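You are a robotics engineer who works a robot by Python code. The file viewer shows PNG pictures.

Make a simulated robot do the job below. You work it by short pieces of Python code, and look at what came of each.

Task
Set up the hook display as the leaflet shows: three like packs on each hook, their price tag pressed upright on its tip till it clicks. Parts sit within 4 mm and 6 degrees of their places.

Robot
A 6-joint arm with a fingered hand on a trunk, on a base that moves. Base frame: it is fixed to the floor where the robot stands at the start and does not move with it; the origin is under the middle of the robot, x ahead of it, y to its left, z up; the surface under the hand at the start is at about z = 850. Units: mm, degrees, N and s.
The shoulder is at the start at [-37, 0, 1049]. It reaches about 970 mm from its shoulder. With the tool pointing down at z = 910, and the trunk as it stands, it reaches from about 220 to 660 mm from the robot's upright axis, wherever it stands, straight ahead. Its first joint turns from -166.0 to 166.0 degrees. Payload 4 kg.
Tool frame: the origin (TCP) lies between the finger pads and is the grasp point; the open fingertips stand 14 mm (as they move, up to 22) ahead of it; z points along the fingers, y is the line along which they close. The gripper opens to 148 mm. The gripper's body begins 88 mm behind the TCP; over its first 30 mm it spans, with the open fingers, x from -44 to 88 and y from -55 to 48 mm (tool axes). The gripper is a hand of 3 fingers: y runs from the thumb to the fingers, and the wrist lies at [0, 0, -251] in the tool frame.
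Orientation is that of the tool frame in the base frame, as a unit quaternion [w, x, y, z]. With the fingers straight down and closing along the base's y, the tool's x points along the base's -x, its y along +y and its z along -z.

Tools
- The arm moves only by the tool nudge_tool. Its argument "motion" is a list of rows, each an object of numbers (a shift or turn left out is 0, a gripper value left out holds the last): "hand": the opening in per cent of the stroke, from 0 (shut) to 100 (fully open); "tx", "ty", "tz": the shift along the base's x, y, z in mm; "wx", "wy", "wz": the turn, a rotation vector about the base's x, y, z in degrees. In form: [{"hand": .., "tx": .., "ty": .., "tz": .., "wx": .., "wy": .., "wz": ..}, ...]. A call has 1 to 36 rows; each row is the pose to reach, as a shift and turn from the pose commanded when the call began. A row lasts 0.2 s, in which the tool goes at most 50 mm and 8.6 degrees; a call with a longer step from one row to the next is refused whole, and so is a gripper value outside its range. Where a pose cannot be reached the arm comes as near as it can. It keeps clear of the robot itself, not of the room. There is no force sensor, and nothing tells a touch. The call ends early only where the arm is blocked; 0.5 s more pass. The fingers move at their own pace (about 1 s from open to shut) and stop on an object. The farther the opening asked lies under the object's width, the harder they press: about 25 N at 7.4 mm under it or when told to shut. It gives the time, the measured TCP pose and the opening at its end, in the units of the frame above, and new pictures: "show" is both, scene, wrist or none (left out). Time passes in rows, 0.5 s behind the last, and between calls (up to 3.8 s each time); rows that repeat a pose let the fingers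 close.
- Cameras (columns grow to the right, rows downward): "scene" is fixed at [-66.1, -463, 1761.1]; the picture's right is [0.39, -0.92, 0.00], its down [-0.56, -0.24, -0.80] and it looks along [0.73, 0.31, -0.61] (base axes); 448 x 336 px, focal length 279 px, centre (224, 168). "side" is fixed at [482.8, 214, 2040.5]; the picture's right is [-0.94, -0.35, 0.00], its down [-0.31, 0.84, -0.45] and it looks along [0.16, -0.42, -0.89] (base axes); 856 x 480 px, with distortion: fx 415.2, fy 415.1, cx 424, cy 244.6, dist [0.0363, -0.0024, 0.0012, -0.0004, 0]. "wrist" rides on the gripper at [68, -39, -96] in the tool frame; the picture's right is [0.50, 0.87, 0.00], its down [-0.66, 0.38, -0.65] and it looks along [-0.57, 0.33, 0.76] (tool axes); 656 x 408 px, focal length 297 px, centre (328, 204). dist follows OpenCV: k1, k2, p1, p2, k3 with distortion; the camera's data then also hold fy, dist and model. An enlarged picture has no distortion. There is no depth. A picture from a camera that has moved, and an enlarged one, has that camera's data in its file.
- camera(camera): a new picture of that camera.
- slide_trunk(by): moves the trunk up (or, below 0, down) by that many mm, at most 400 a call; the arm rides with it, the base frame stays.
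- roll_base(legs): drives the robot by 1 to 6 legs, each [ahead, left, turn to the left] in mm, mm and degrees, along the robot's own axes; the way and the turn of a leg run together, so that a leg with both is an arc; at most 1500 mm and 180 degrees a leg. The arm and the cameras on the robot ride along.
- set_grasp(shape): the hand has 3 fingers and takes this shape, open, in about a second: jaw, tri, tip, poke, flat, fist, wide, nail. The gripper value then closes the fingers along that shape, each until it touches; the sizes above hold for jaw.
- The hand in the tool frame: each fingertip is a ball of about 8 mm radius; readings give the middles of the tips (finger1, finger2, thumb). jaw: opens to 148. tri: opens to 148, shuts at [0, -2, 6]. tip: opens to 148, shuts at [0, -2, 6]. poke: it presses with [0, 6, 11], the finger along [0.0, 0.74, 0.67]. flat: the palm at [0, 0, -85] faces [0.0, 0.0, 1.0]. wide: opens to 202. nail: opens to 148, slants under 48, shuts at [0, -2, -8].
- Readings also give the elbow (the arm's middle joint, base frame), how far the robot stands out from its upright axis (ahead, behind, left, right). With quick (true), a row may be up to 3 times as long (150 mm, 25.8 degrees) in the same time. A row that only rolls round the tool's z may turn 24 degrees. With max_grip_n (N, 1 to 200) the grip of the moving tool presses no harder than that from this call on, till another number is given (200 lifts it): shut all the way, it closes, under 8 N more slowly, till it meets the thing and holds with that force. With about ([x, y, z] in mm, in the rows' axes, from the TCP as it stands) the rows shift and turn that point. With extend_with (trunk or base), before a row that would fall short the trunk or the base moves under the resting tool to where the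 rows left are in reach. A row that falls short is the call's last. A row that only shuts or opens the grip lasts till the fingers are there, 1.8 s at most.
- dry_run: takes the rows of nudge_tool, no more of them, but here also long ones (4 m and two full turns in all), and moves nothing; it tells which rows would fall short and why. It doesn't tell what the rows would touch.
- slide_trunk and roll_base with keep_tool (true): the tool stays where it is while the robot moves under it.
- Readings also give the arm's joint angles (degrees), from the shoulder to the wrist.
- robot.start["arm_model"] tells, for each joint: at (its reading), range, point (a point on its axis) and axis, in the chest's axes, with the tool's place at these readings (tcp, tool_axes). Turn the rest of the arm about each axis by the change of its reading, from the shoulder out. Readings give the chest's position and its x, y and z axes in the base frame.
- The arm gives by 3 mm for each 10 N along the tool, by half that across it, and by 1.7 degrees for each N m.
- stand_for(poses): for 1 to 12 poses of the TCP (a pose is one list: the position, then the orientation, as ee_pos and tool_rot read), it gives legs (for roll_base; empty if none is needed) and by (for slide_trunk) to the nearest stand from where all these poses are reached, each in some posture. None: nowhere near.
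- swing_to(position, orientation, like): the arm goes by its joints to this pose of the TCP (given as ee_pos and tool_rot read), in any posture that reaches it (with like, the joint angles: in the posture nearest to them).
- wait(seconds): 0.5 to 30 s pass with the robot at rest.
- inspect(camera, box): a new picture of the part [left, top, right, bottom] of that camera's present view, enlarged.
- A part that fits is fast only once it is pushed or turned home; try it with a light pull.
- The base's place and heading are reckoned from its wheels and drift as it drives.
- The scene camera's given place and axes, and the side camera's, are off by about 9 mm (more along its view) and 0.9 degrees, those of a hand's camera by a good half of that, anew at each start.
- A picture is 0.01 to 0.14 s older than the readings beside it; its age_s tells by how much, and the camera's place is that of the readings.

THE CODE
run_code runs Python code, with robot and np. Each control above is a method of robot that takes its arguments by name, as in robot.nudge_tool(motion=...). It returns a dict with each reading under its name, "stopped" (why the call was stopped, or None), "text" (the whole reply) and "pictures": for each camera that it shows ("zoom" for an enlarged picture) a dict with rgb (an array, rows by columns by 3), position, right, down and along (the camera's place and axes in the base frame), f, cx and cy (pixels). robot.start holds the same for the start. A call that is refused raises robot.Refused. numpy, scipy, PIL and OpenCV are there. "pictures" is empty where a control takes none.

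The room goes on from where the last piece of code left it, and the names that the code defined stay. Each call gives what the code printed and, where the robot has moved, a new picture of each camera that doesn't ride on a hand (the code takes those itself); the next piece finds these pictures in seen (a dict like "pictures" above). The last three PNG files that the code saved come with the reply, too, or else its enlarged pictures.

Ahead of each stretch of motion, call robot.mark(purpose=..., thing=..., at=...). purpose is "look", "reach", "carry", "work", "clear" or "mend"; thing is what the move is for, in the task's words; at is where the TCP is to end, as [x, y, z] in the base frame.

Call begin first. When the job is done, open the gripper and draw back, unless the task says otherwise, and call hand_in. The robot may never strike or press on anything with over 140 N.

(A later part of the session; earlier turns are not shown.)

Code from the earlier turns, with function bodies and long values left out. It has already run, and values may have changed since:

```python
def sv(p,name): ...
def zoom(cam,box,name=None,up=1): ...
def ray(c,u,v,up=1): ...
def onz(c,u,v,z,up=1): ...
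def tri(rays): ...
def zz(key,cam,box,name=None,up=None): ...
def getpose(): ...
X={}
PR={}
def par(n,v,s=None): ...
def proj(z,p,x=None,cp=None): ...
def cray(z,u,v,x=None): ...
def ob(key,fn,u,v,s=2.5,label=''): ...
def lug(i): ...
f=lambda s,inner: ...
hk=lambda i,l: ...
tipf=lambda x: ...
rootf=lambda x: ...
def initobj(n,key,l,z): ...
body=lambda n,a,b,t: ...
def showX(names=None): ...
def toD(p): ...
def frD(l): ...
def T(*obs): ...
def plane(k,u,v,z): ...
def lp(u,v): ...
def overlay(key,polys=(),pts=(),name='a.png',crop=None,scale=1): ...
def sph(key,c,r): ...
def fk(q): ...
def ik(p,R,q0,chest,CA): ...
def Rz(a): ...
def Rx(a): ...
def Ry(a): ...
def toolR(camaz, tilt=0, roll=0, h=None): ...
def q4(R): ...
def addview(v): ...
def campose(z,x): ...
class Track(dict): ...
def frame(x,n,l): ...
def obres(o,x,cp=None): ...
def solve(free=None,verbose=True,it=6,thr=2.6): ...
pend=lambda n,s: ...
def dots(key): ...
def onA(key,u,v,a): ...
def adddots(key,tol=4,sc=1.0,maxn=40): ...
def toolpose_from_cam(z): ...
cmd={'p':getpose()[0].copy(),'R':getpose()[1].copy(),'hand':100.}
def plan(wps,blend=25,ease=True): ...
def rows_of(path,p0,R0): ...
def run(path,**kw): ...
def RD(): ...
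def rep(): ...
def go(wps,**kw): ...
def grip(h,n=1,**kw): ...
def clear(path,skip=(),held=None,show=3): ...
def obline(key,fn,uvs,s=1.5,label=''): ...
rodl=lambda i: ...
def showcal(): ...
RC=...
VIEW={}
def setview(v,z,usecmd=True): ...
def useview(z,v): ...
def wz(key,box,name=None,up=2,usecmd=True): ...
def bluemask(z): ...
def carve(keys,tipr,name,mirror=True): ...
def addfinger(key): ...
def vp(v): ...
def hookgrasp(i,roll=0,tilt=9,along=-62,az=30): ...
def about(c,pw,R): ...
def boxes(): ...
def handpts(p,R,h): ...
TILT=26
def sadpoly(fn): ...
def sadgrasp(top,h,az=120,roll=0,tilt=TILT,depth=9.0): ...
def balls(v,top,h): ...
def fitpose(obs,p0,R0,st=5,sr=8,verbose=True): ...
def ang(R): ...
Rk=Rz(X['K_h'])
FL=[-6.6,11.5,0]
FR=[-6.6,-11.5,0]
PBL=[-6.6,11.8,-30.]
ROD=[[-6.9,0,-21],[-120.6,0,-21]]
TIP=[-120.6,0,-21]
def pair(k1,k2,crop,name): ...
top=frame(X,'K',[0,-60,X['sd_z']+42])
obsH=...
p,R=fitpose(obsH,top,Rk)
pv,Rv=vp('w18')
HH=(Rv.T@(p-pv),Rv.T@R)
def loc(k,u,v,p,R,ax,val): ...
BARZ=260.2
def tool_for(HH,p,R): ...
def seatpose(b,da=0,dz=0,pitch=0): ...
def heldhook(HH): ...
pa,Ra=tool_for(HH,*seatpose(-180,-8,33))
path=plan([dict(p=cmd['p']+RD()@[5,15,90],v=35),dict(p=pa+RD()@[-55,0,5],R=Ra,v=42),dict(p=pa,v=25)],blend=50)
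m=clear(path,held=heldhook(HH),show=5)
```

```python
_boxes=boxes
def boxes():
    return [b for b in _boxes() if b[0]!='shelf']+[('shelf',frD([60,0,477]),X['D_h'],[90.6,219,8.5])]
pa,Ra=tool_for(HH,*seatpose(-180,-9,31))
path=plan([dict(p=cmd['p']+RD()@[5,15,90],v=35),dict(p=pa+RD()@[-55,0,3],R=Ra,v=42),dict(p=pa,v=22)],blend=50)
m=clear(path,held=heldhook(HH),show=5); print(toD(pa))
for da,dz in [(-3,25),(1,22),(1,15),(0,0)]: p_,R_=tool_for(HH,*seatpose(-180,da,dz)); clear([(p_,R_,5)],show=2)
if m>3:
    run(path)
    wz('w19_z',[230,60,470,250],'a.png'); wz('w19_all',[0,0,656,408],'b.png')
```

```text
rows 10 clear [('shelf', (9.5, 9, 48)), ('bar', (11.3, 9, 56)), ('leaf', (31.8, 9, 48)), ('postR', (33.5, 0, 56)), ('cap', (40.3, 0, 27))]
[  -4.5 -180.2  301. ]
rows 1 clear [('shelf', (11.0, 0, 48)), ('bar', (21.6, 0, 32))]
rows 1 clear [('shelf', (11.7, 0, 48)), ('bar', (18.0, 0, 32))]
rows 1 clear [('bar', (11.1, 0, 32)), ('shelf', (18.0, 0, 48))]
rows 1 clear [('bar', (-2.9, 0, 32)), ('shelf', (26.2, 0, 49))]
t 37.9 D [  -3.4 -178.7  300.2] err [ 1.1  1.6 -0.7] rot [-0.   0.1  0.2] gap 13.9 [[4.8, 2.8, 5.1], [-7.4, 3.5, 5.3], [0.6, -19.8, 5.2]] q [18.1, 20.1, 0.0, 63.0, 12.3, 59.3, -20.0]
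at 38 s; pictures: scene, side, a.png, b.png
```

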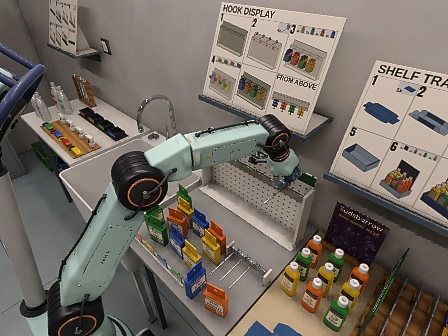

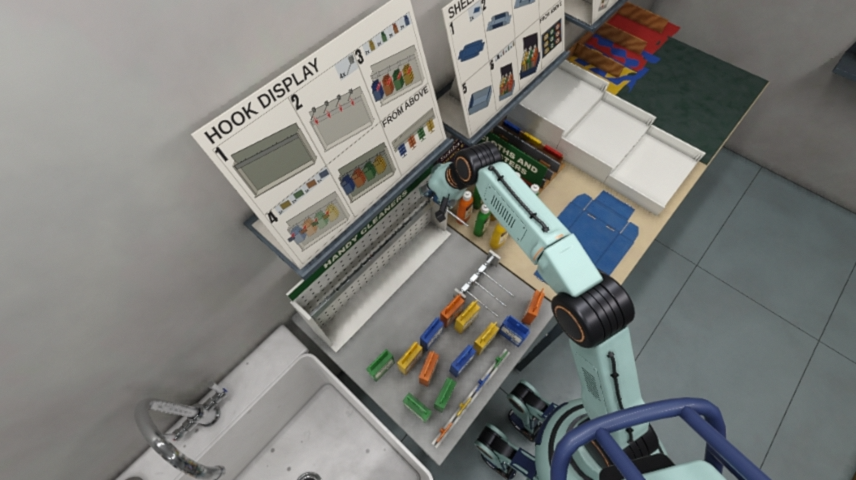

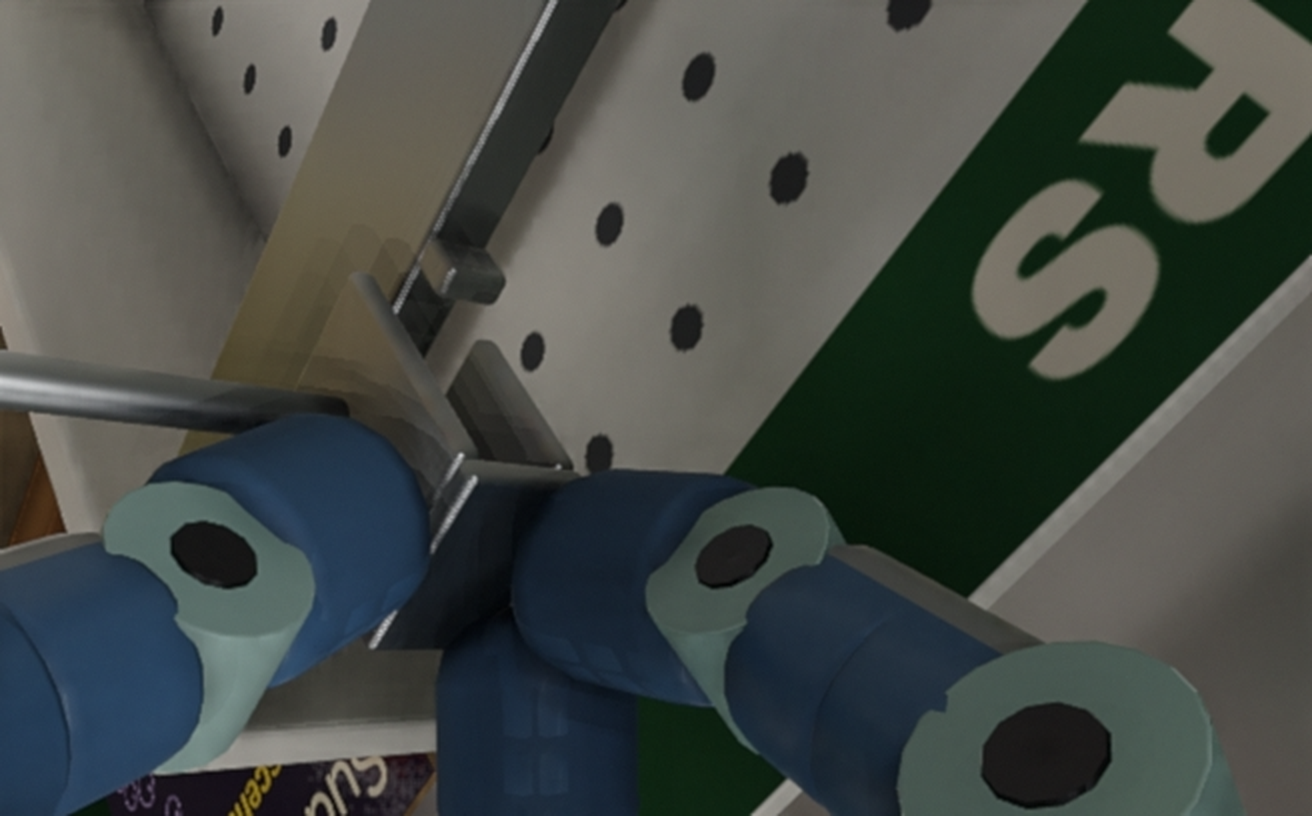

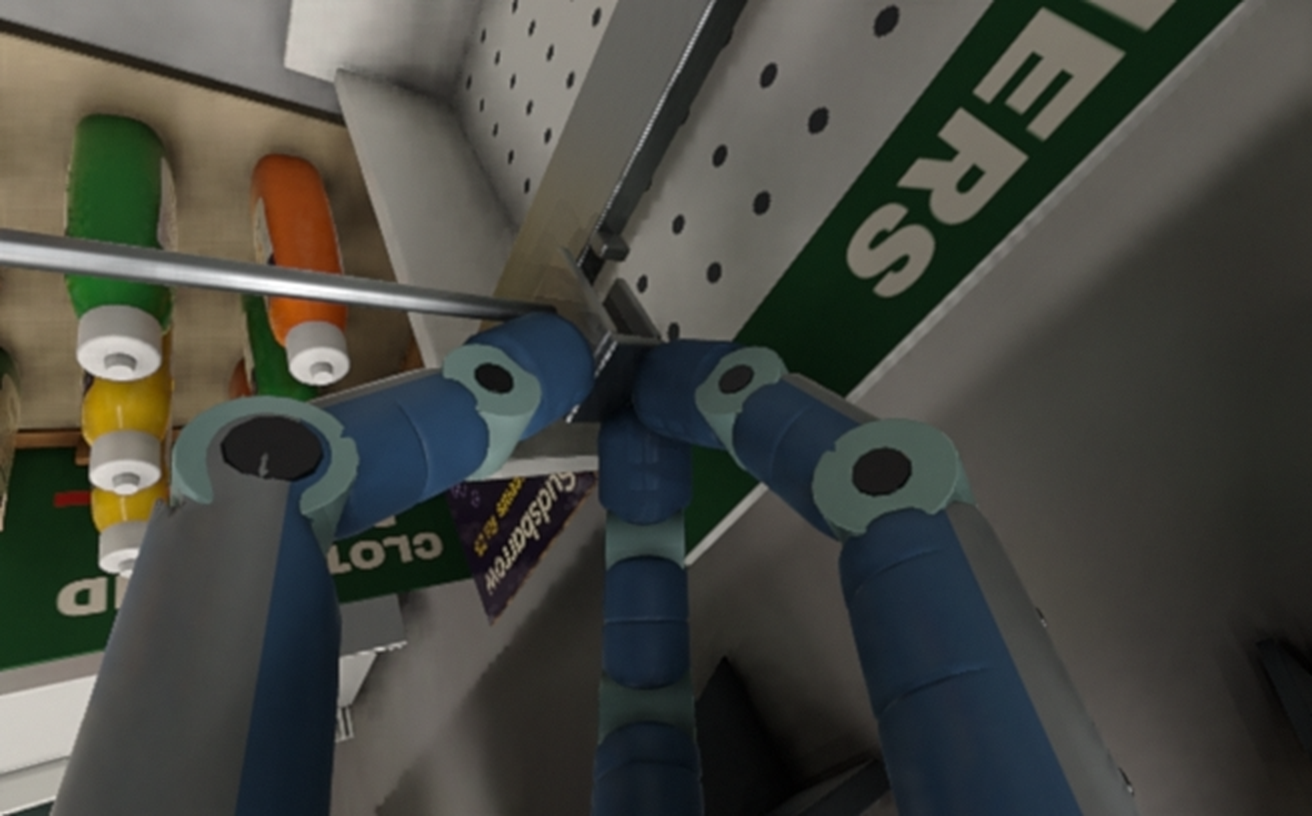

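```python
par('barz',260.2,1);par('bar_a',-3.8,0.3)
barl=lambda x:frame(x,'D',[[x['bar_a'],-240,x['barz']],[x['bar_a'],240,x['barz']]])
obline('w1_barR',barl,[(116,288),(1311,608)],s=2);obline('w1_barL',barl,[(943,457),(335,293)],s=2);obline('sc_barL',barl,[(108,258),(1343,925)],s=2)
print(adddots('w19_all',5),adddots('w18_all',5))
ob('w19_z',lug(6),474,283,s=3,label='lug6'); obline('w19_z',barl,[(551,1),(397,309)],s=2)
solve(); showcal(); showX(['barz','bar_a','dot_a']); BARZ=X['barz']
print(RD().T@(vp('w19')[0]-cmd['p']),ang(vp('w19')[1]@cmd['R'].T@RD()))
z=zz('sc_t7','scene',[240,160,315,216],'a.png')
pv,Rv=vp('w19'); ph,Rh=pv+Rv@HH[0],Rv@HH[1]; print(toD(ph),ang(Rh))
def hookpoly(p,R): return [p+np.array(l,float)@R.T for l in ([[6.5,11.9,-21],[6.5,11.9,0],[-7.3,11.9,0],[-7.3,11.9,-29.5],[-7.3,-11.9,-29.5],[-7.3,-11.9,0],[-7.3,11.9,0]],ROD)]
overlay('sc_t7',hookpoly(ph,Rh),[ph+Rh@TIP]+[lug(i)(X) for i in (6,7)],'a.png')
overlay('w19_z',hookpoly(ph,Rh)+[barl(X)*0+frD([[X['bar_a'],-240,BARZ],[X['bar_a'],-120,BARZ]])],[lug(i)(X) for i in (6,7)],'b.png')
```

```text
10 24
rms 0.54
  sd_packs O3 2 max px 11.0
  sc_packs bodyG3 2 max px 7.4
  sd_tag Tg 2 max px 7.1
  w2_all linerod0 1 max px 5.3
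wrist_t0=2.28(0.3), wrist_r0=0.29(0.1), wrist_t1=-3.92(1.1), wrist_r1=0.01(0.1), wrist_t2=1.39(1.0), wrist_r2=0.78(0.1), zt=853.87(1.5), D_x=748.86(0.6), D_y=-200.65(0.6), D_h=-20.34(0.1), K_x=507.78(0.5), K_y=-303.31(0.4), K_h=-20.25(0.1), bo_x=-1.34(1.0), bo_y=0.48(1.1), bo_h=0.12(0.1), lugz=265.59(0.5), sd_z=62.17(0.4), root_z=41.20(0.5), tip_z=38.76(0.4), tip_a=-120.57(0.2)
barz=260.17(0.5), bar_a=-3.80(0.3), dot_a=51.99(0.2)
[0.8 1.1 0. ] [ 0.  -0.   0.1]
[  -7.6 -178.2  295.5] [ 0.  -0.   0.3]
at 38 s; pictures: a.png, b.png
```

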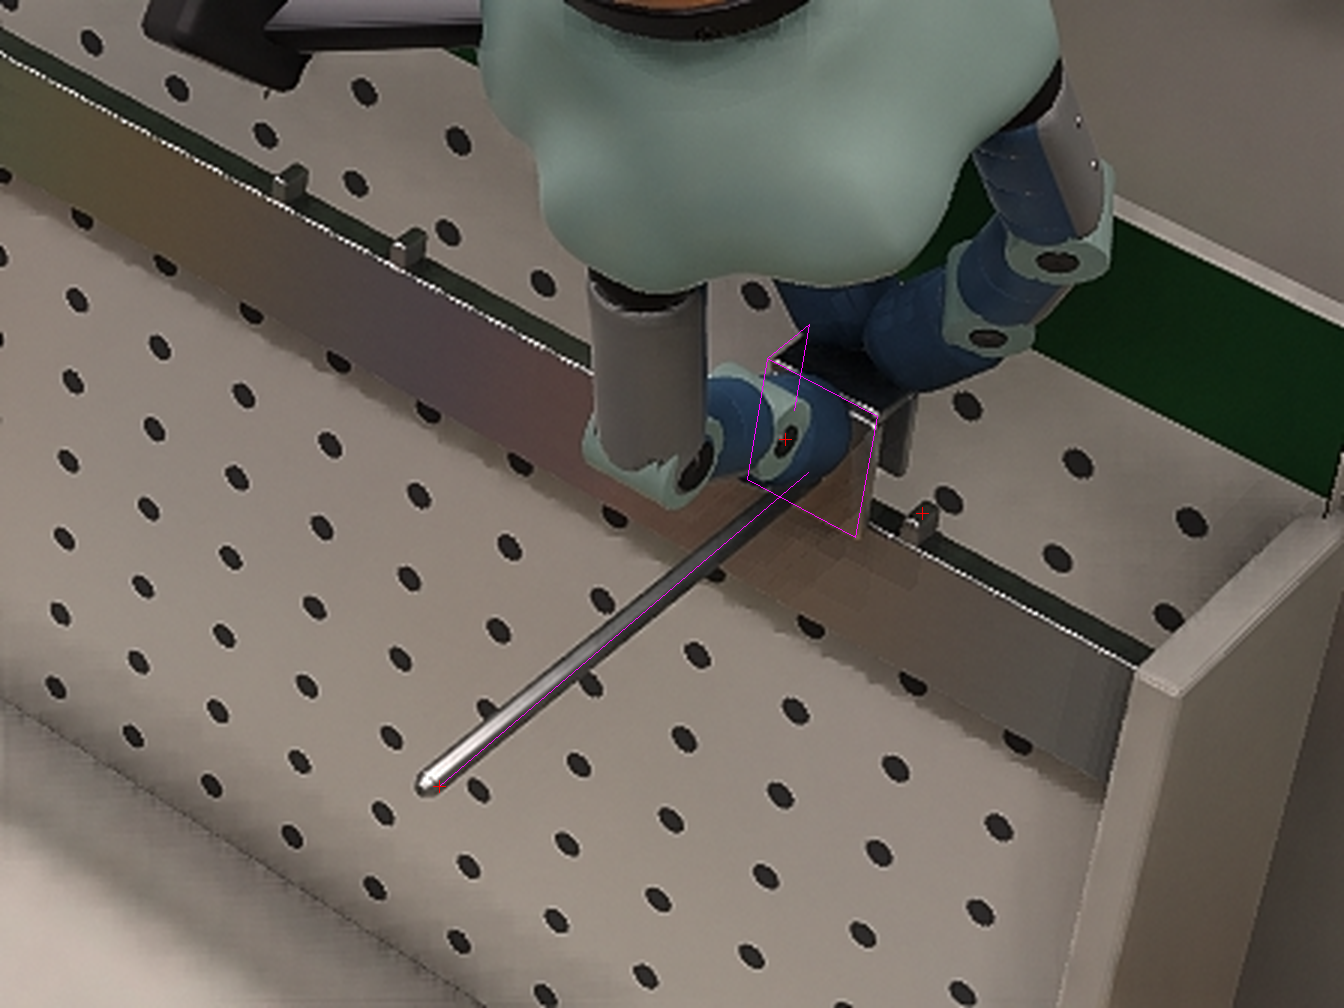

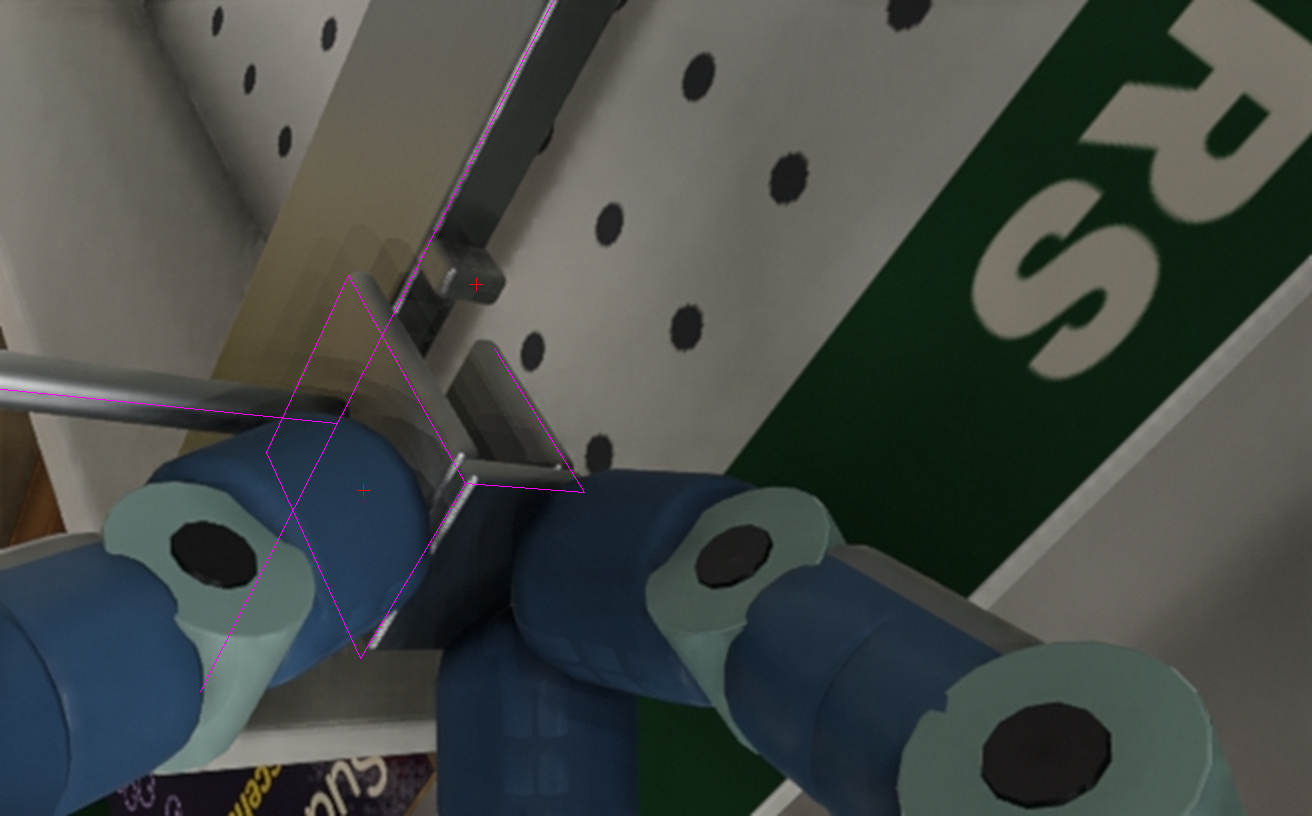

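```python
obsH=[('w19_z',FL,(472,480),2.5),('w19_z',FR,(373,646),3),('w19_z',PBL,(354,272),4),('w19_all',ROD,[(1,248),(450,303)],1.5),('sc_t7',TIP,(429,783),2.5),('sc_t7',FL,(776,361),2.5),('sc_t7',FR,(877,413),2.5)]
ph,Rh=fitpose(obsH,ph,Rh); print(toD(ph),ang(Rh))
for uv in [(368,275),(473,462),(477,343),(555,463)]: print(toD(ph+Rh@loc('w19_z',*uv,ph,Rh,1,11.9)))
HC=(cmd['R'].T@(ph-cmd['p']),cmd['R'].T@Rh)   # hook relative to the commanded pose
W=lambda HC,b,da,dz,pitch=0,**k: dict(zip(('p','R'),tool_for(HC,*seatpose(b,da,dz,pitch))),**k)
path=plan([W(HC,-180,-3,26,v=6),W(HC,-180,1.0,22.5,v=4),W(HC,-180,1.0,15,v=4),W(HC,-180,0.3,12,v=4)],blend=2,ease=False); clear(path,show=2)
run(path)
wz('w20_z',[230,60,470,250],'a.png')
```

```text
res [ 0.8 -0.6 -1.2  1.   0.3  0.1 -0.2  0.   0.9 -0.4 -1.1 -0.3  0.4  0.9] sd [0.2 0.3 0.3 0.7 0.3 0.2]
[  -6.9 -178.3  294.6] [-0.9  0.  -0.9]
[ -12.  -166.8  264.5]
[ -12.7 -166.3  292.6]
[  -2.5 -166.8  273.3]
[  -2.4 -166.5  291.4]
rows 6 clear [('shelf', (9.6, 0, 48)), ('bar', (9.8, 5, 32))]
t 39.5 D [   3.1 -180.8  282.3] err [-0.3  0.5 -0.5] rot [-0.4 -0.1 -0.3] gap 13.9 [[4.8, 2.8, 5.1], [-7.4, 3.5, 5.3], [0.6, -19.8, 5.2]] q [18.5, 21.5, 0.0, 63.8, 13.9, 57.5, -21.6]
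at 39 s; pictures: scene, side, a.png
```

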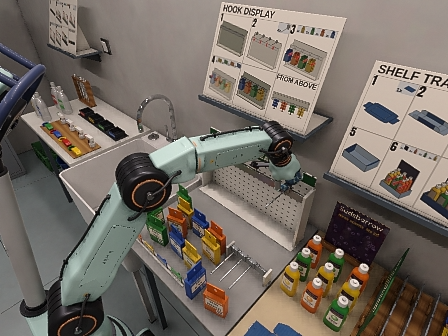

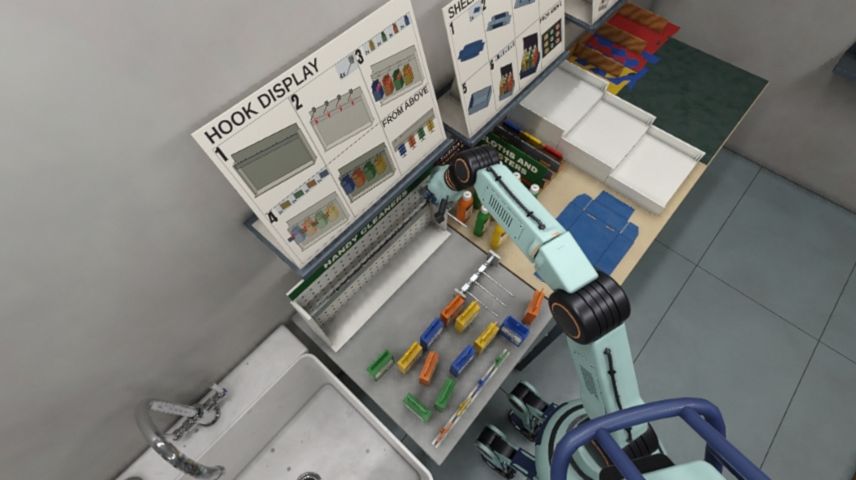

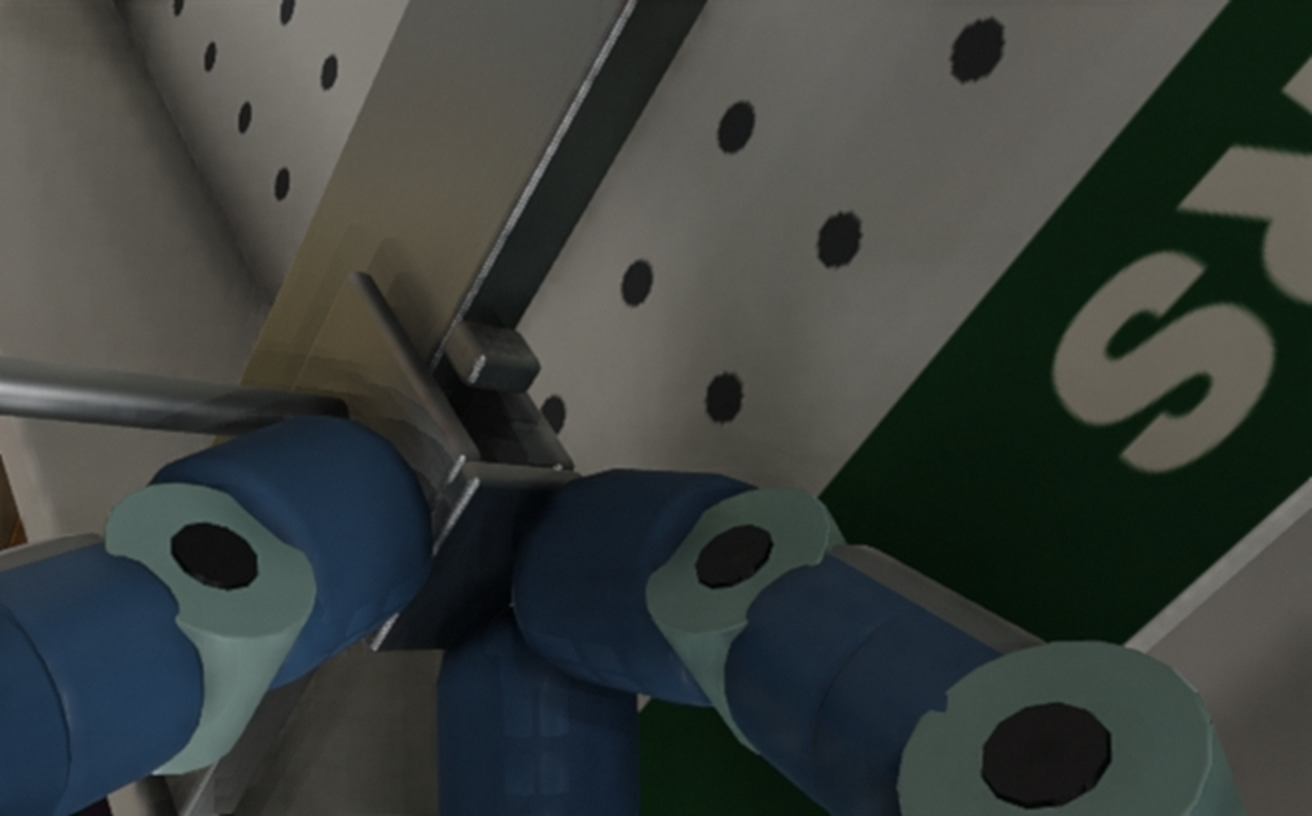

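```python
dt=RC@(np.array([X['wrist_t0'],X['wrist_t1'],X['wrist_t2']])-[2.14,-3.09,0.16]); print(dt); ZB=1.2+dt[2]
go([W(HC,-180,0,-0.7,v=4)],ease=False)
wz('w21_z',[230,60,470,250],'a.png')
def sadgrasp(top,h,az=120,roll=0,tilt=TILT,depth=7.5):
    R=toolR(az,tilt,roll,h); Rh=Rz(h); ea=Rh@Ry(-tilt)@Rx(roll)@[1,0,0.]
    front=top+Rh@[-15.2,0,-depth]
    return front+ea*23.2-R[:,2]*ZB,R
HOOKS=[-180]
_b2=boxes
def boxes(): return _b2()+[('rod',frD([-64,b,241]),X['D_h'],[59,2,3]) for b in HOOKS]
robot.mark(purpose='clear',thing='hook',at=list(map(float,cmd['p']+RD()@[-10,0,20])))
grip(22)
robot.mark(purpose='reach',thing='hook',at=list(map(float,sadgrasp(frame(X,'K',[0,-20,X['sd_z']]),X['K_h'])[0])))
pg,Rg=sadgrasp(frame(X,'K',[0,-20,X['sd_z']]),X['K_h'])
p_=cmd['p']
path=plan([dict(p=p_+RD()@[-3,0,20],v=12,blend=6),dict(p=p_+RD()@[-60,0,30],v=30),dict(p=p_+RD()@[-185,-10,20]),dict(p=pg+RD()@[-2,0,25],R=Rg,hand=24),dict(p=pg,v=9)],blend=40)
m=clear(path,show=5)
if m>0:
    run(path); wz('w22_z',[250,120,410,250],'b.png'); zz('sc_t8','scene',[240,160,315,216],'c.png',up=2)
```

```text
[-0.1  0.2  1.5]
t 40.7 D [   3.5 -181.3  269.1] err [ 0.4  0.1 -1. ] rot [-0.4 -0.1 -0.3] gap 13.9 [[5.2, 2.9, 6.0], [-7.4, 3.5, 5.3], [0.6, -19.8, 5.2]] q [18.5, 21.5, 0.0, 65.8, 14.2, 55.4, -22.2]
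t 41.7 D [   3.8 -181.2  269.3] err [ 0.7  0.1 -0.8] rot [-0.4 -0.1 -0.3] gap 31.9 [[21.4, 12.2, 5.9], [-21.3, 11.8, 6.7], [0.4, -24.7, 5.5]] q [18.5, 21.6, 0.0, 65.8, 14.2, 55.5, -22.2]
rows 15 clear [('bar', (8.3, 0, 32)), ('rod', (11.2, 0, 32)), ('shelf', (18.3, 1, 48)), ('Y2h', (28.3, 14, 52)), ('postR', (29.2, 14, 18))]
t 45.2 D [-185.7 -200.6   68.8] err [ 0.1 -0.6  1.6] rot [-0.2 -0.2 -0. ] gap 34.3 [[23.9, 13.5, 6.1], [-21.7, 13.4, 6.3], [-0.5, -25.9, 4.9]] q [27.4, 10.9, 0.0, 120.0, 46.2, 22.2, -66.8]
at 45 s; pictures: scene, side, a.png, b.png, c.png
```

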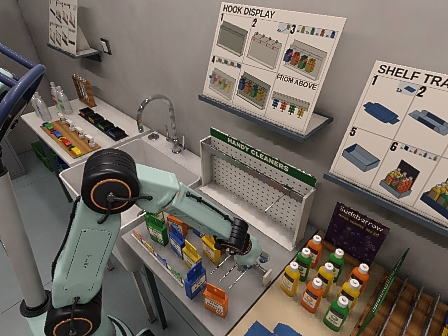

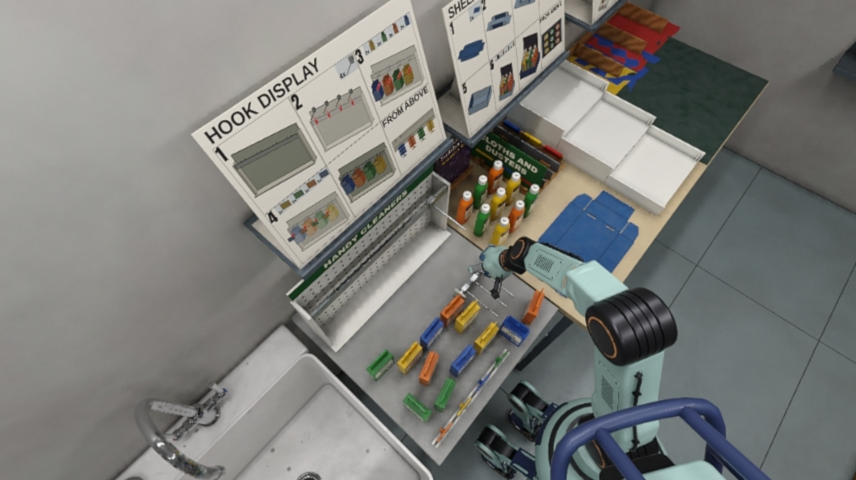

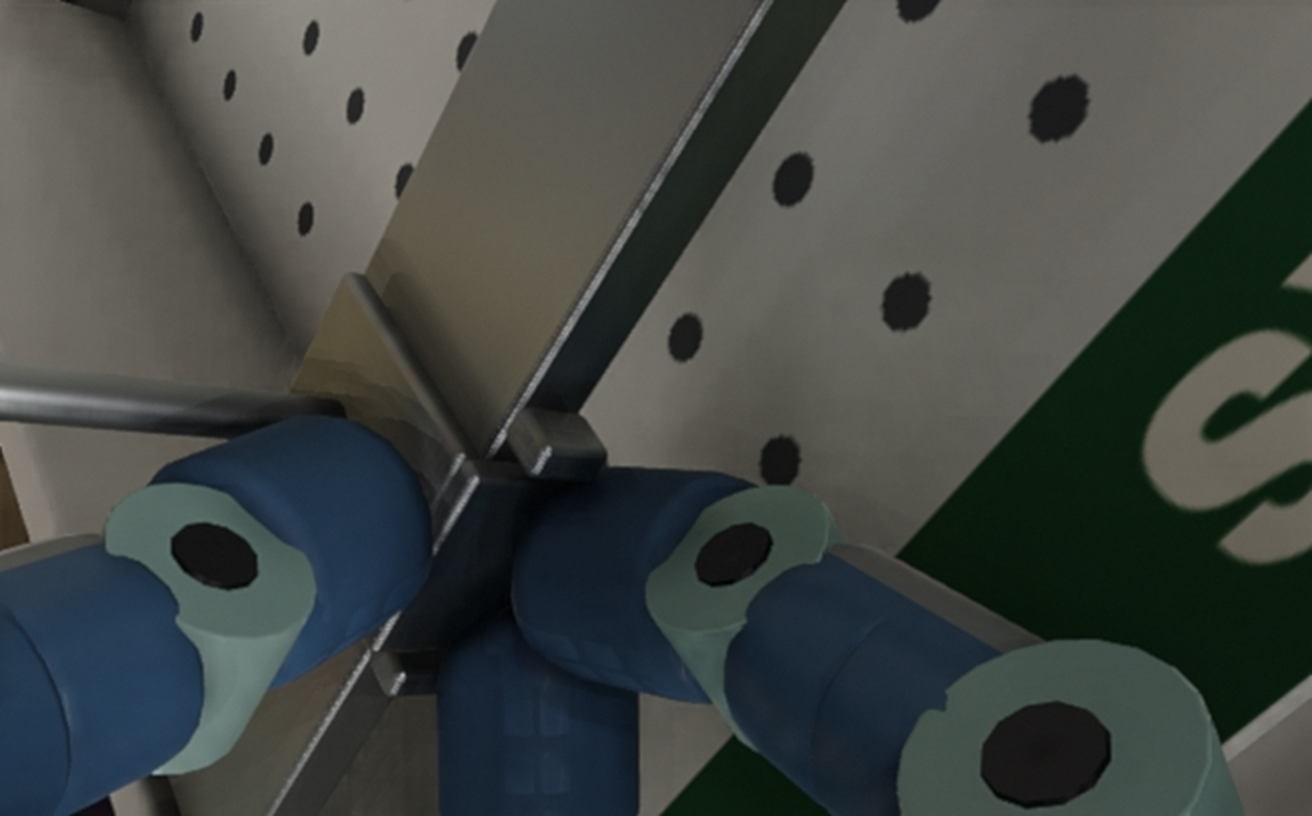

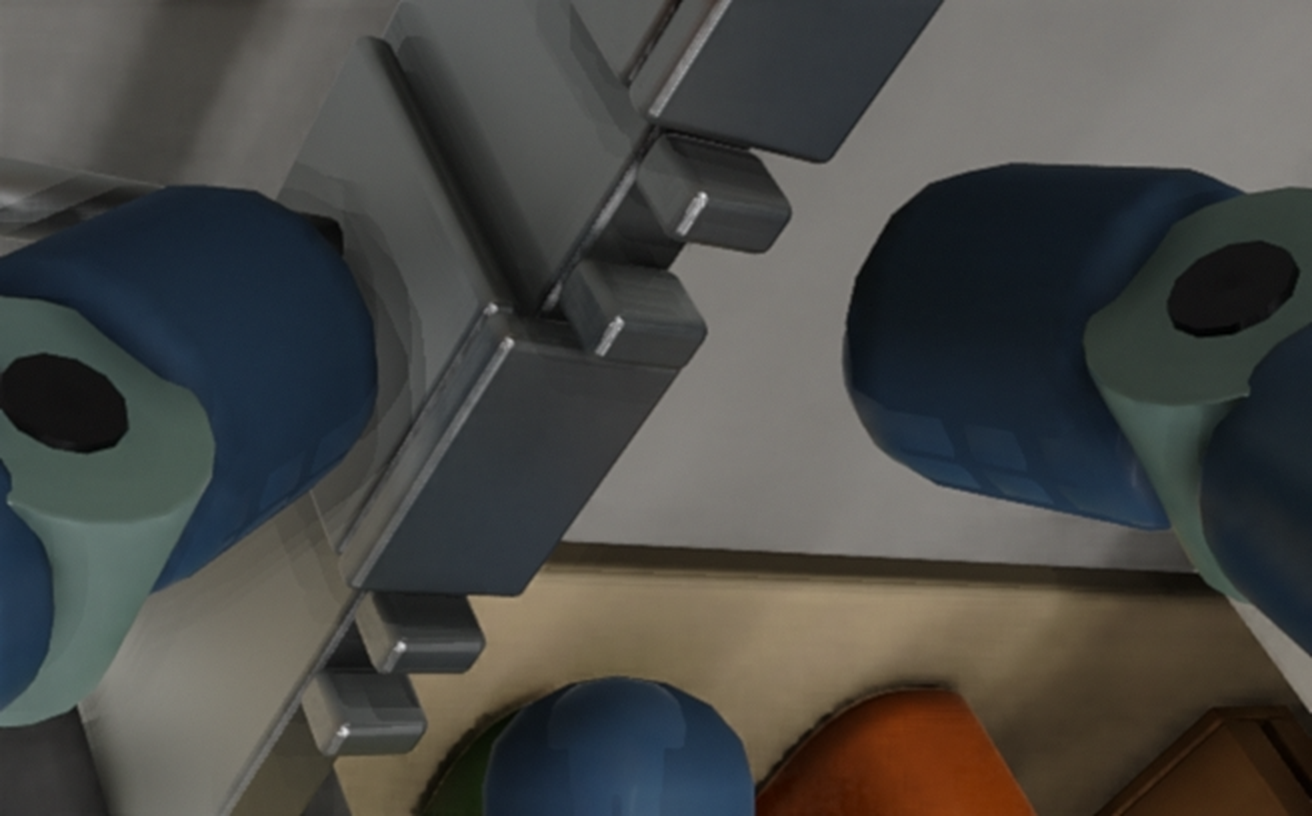

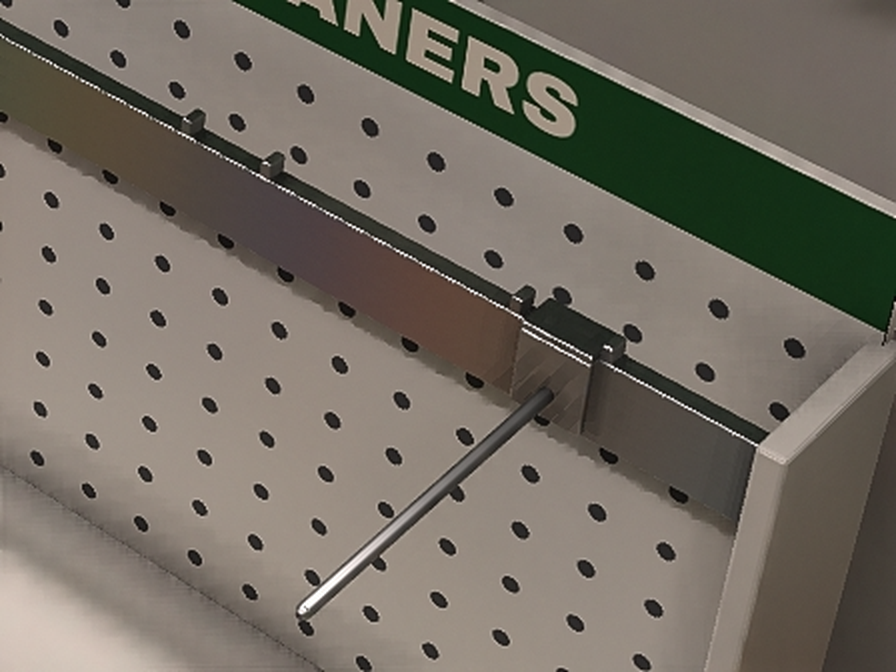

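```python
def carry_hook(b,HCg,tag):
    r=grip(0,max_grip_n=10)
    robot.mark(purpose='carry',thing='hook',at=list(map(float,W(HCg,b,0,0)['p'])))
    p_=cmd['p']; r=go([dict(p=p_+[0,0,20],v=5),dict(p=p_+[0,0,42],v=14)],ease=False)
    wz(tag+'a_z',[250,120,410,250],'a.png')
    return r
HC0=HC
r=carry_hook(-60,HC0,'w23')
if r['finger_gap']>8:
    w=W(HC0,-60,-10,31)
    path=plan([dict(p=cmd['p']+RD()@[5,15,95],v=40),dict(p=w['p']+RD()@[-55,-10,3],R=w['R'],v=44),dict(p=w['p'],v=22)],blend=50)
    if clear(path,held=heldhook(HC0))>3:
        run(path); wz('w24_z',[230,60,470,250],'a.png'); wz('w24_all',[0,0,656,408]); zz('sc_24','scene',[218,148,293,204],'b.png')
```

```text
t 46.7 D [-185.7 -200.9   69. ] err [ 0.2 -0.9  1.8] rot [-0.2 -0.2 -0. ] gap 12.0 [[5.9, 4.8, 7.0], [-7.1, 4.9, 7.2], [-0.1, -24.0, 5.6]] q [27.5, 10.8, 0.0, 119.9, 46.2, 22.2, -66.8]
t 48.3 D [-185.  -199.9  110.6] err [0.8 0.1 1.4] rot [ 0.1  0.  -0. ] gap 13.4 [[4.9, 2.9, 5.9], [-7.1, 3.2, 4.7], [-0.2, -20.4, 5.2]] q [28.0, 6.6, 0.0, 117.4, 36.8, 28.0, -56.7]
rows 11 clear [('shelf', (10.4, 10, 48)), ('bar', (12.2, 10, 54)), ('rod', (18.7, 3, 19))]
t 50.9 D [ -6.8 -63.2 301.5] err [ 0.1 -1.9 -0.3] rot [-0.4  0.1 -0.2] gap 12.6 [[4.9, 2.9, 5.9], [-7.1, 3.2, 4.7], [-0.2, -20.4, 5.2]] q [5.3, 15.3, 0.0, 69.9, 4.2, 55.6, -6.1]
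at 51 s; pictures: scene, side, a.png, b.png
```

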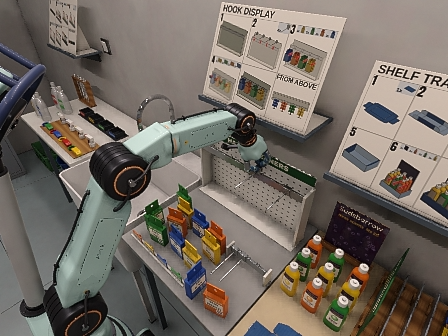

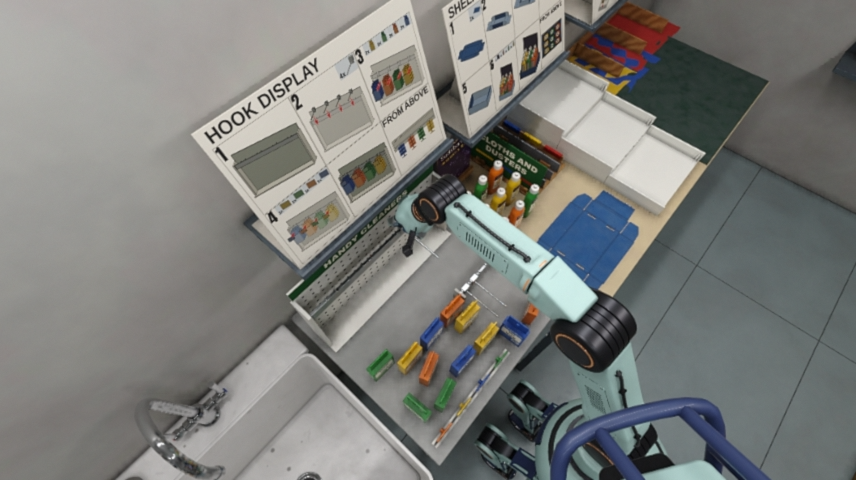

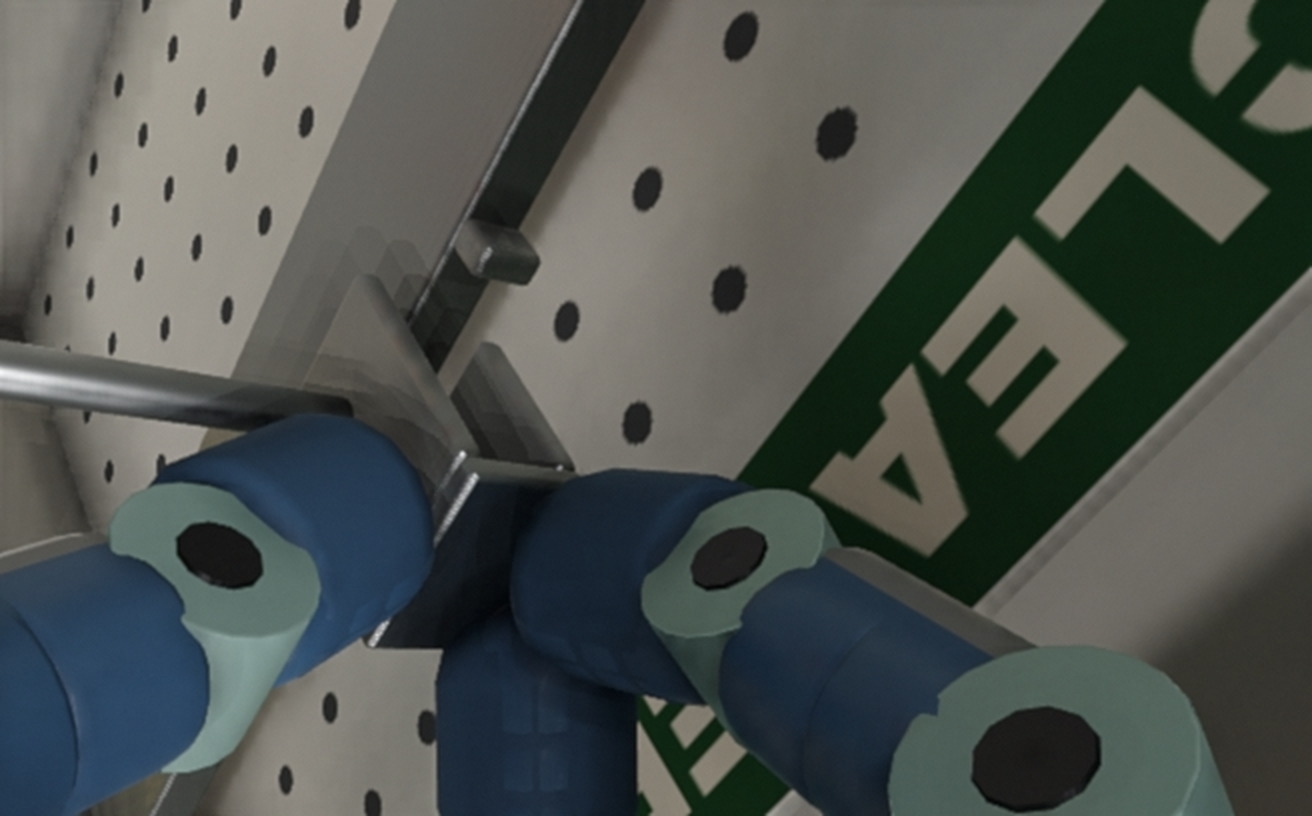

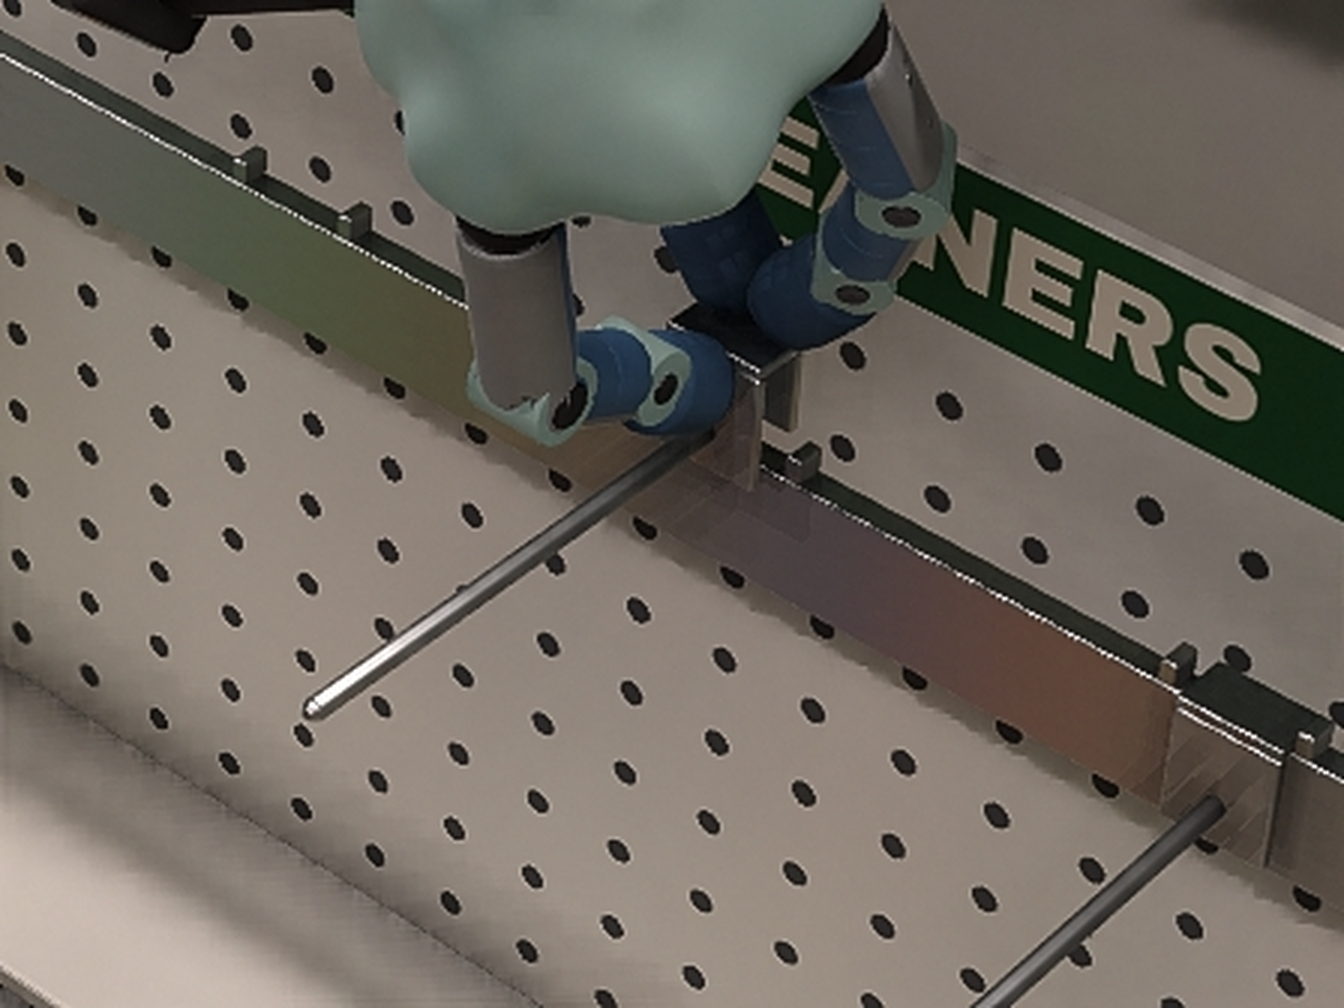

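```python
def locview(v,sig=0.9):
    fr=[f'{v}_n{i}' for i in range(6)]
    for i in range(3): PR[fr[i]]=(0,sig)
    solve(fr); print('view-cmd',RD().T@(vp(v)[0]-VIEW[v]['cmdp']))
print(adddots('w24_all',5)); ob('w24_z',lug(4),508,263,s=3,label='lug4'); obline('w24_z',barl,[(576,1),(410,320)],s=2); locview('w24')
ph,Rh=cmd['p']+cmd['R']@HC0[0],cmd['R']@HC0[1]
obsH=[('w24_z',FL,(474,478),2.5),('w24_z',FR,(370,644),3),('w24_z',PBL,(363,274),4),('w24_z',ROD,[(1,368),(230,402)],2.5),('sc_24',TIP,(313,709),2.5),('sc_24',FL,(671,322),2.5),('sc_24',FR,(758,372),2.5)]
ph,Rh=fitpose(obsH,ph,Rh); print(toD(ph),ang(Rh))
def seat_hook(b,ph,Rh,tag):
    global HC
    HC=(cmd['R'].T@(ph-cmd['p']),cmd['R'].T@Rh)
    path=plan([W(HC,b,-3,26,v=6),W(HC,b,1.0,22.5,v=4),W(HC,b,1.0,15,v=4),W(HC,b,0.3,9,v=4)],blend=2,ease=False); clear(path,show=2)
    r=run(path); wz(tag+'_z',[230,60,470,250],'a.png')
seat_hook(-60,ph,Rh,'w25')
```

```text
10
rms 0.33
view-cmd [ 1.3 -0.8  0.1]
res [ 0.3 -0.4 -1.1  1.3 -0.2 -0.  -1.   0.1  1.2 -0.7 -0.8  0.   0.6 -0.2] sd [0.2 0.3 0.3 0.7 0.3 0.4]
[ -9.  -62.1 294.1] [-0.5 -1.4 -1.4]
rows 7 clear [('bar', (7.2, 6, 32)), ('shelf', (7.7, 1, 48))]
t 52.6 D [  3.1 -59.1 280. ] err [-0.1  0.1  0.2] rot [-0.2 -0.  -0.1] gap 12.7 [[4.9, 2.9, 5.9], [-7.1, 3.2, 4.7], [-0.2, -20.4, 5.2]] q [5.4, 18.1, 0.0, 68.7, 5.6, 55.5, -8.0]
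at 53 s; pictures: scene, side, a.png
```

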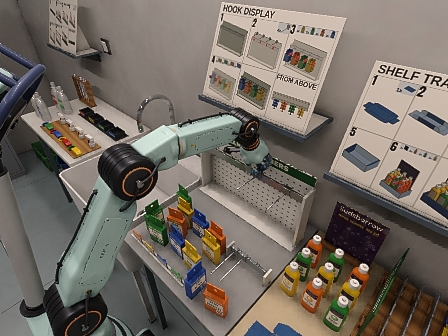

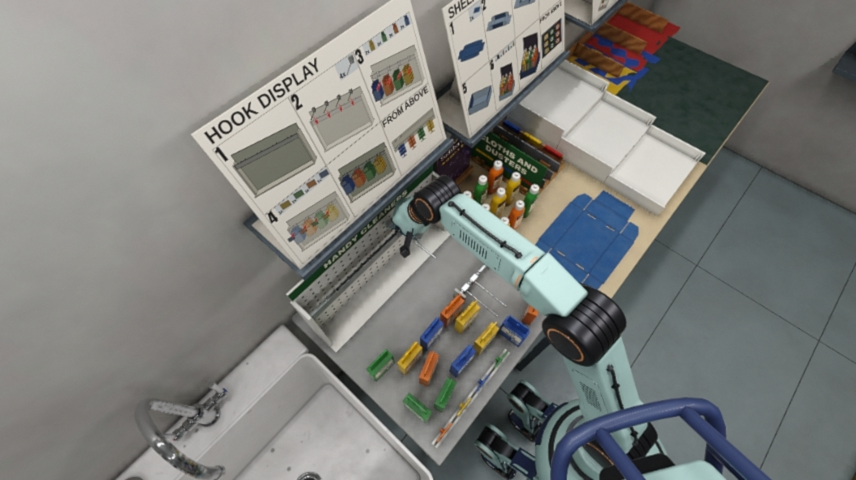

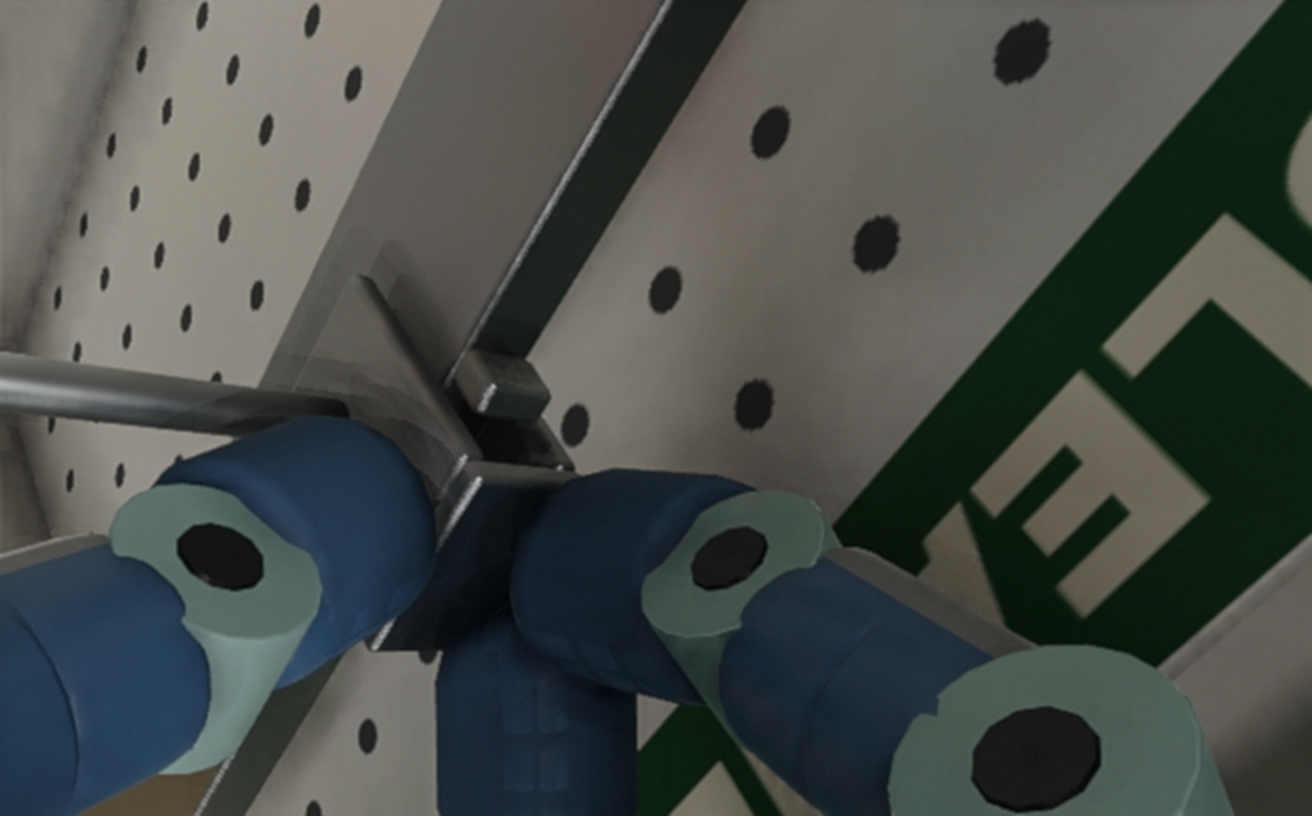

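```python
for i in (1,0):
  for az,ro in [(120,0),(120,6),(120,12),(120,20),(0,0),(0,6)]:
    p_,R_=sadgrasp(frame(X,'K',[0,(1.5-i)*40,X['sd_z']]),X['K_h'],az,ro); print(i,az,ro,end=' ')
    clear([(p_+[0,0,s],R_,h) for s,h in ((0,8),(0,23),(15,23),(30,23),(50,23),(80,23))],show=4)
```

```text
1 120 0 rows 6 clear [('Y2h', (-1.1, 1, 52)), ('postL', (29.5, 1, 2)), ('Y2', (31.0, 1, 52)), ('O1h', (34.4, 1, 11))]
1 120 6 rows 6 clear [('Y2h', (8.4, 1, 52)), ('postL', (31.2, 1, 0)), ('Y2', (38.3, 1, 52)), ('O1h', (39.1, 1, 11))]
1 120 12 rows 6 clear [('Y2h', (19.8, 0, 52)), ('postL', (32.9, 1, 0)), ('O1h', (44.7, 1, 11)), ('Y2', (46.6, 1, 52))]
1 120 20 rows 6 clear [('postL', (35.4, 1, 0)), ('Y2h', (35.8, 1, 52)), ('table', (47.2, 1, 32)), ('postR', (48.8, 1, 27))]
1 0 0 rows 6 clear [('rod', (18.1, 4, 52)), ('postL', (29.5, 1, 34)), ('O1h', (34.4, 1, 43)), ('O1', (38.2, 1, 42))]
1 0 6 rows 6 clear [('rod', (13.9, 4, 52)), ('postL', (31.2, 1, 32)), ('O1h', (39.1, 1, 43)), ('O1', (43.8, 1, 41))]
0 120 0 rows 6 clear [('Y2h', (-0.1, 0, 52)), ('O1h', (1.6, 1, 13)), ('postL', (4.4, 0, 0)), ('O1', (8.1, 1, 7))]
0 120 6 rows 6 clear [('Y2h', (4.7, 0, 52)), ('postL', (5.7, 0, 0)), ('O1h', (7.2, 1, 13)), ('O1', (10.2, 1, 6))]
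0 120 12 rows 6 clear [('postL', (7.0, 0, 0)), ('Y2h', (9.2, 1, 52)), ('O1h', (9.6, 1, 11)), ('O1', (12.5, 1, 6))]
0 120 20 rows 6 clear [('postL', (8.8, 0, 0)), ('Y2h', (14.1, 0, 52)), ('O1', (15.3, 1, 5)), ('O1h', (15.8, 1, 11))]
0 0 0 rows 6 clear [('O1h', (1.6, 1, 45)), ('postL', (4.4, 0, 32)), ('O1', (8.1, 1, 39)), ('Y2h', (11.1, 1, 48))]
0 0 6 rows 6 clear [('postL', (5.7, 0, 32)), ('O1h', (7.2, 1, 45)), ('O1', (10.2, 1, 38)), ('Y2h', (19.5, 1, 48))]
at 53 s; pictures: none, as the robot has not moved
```

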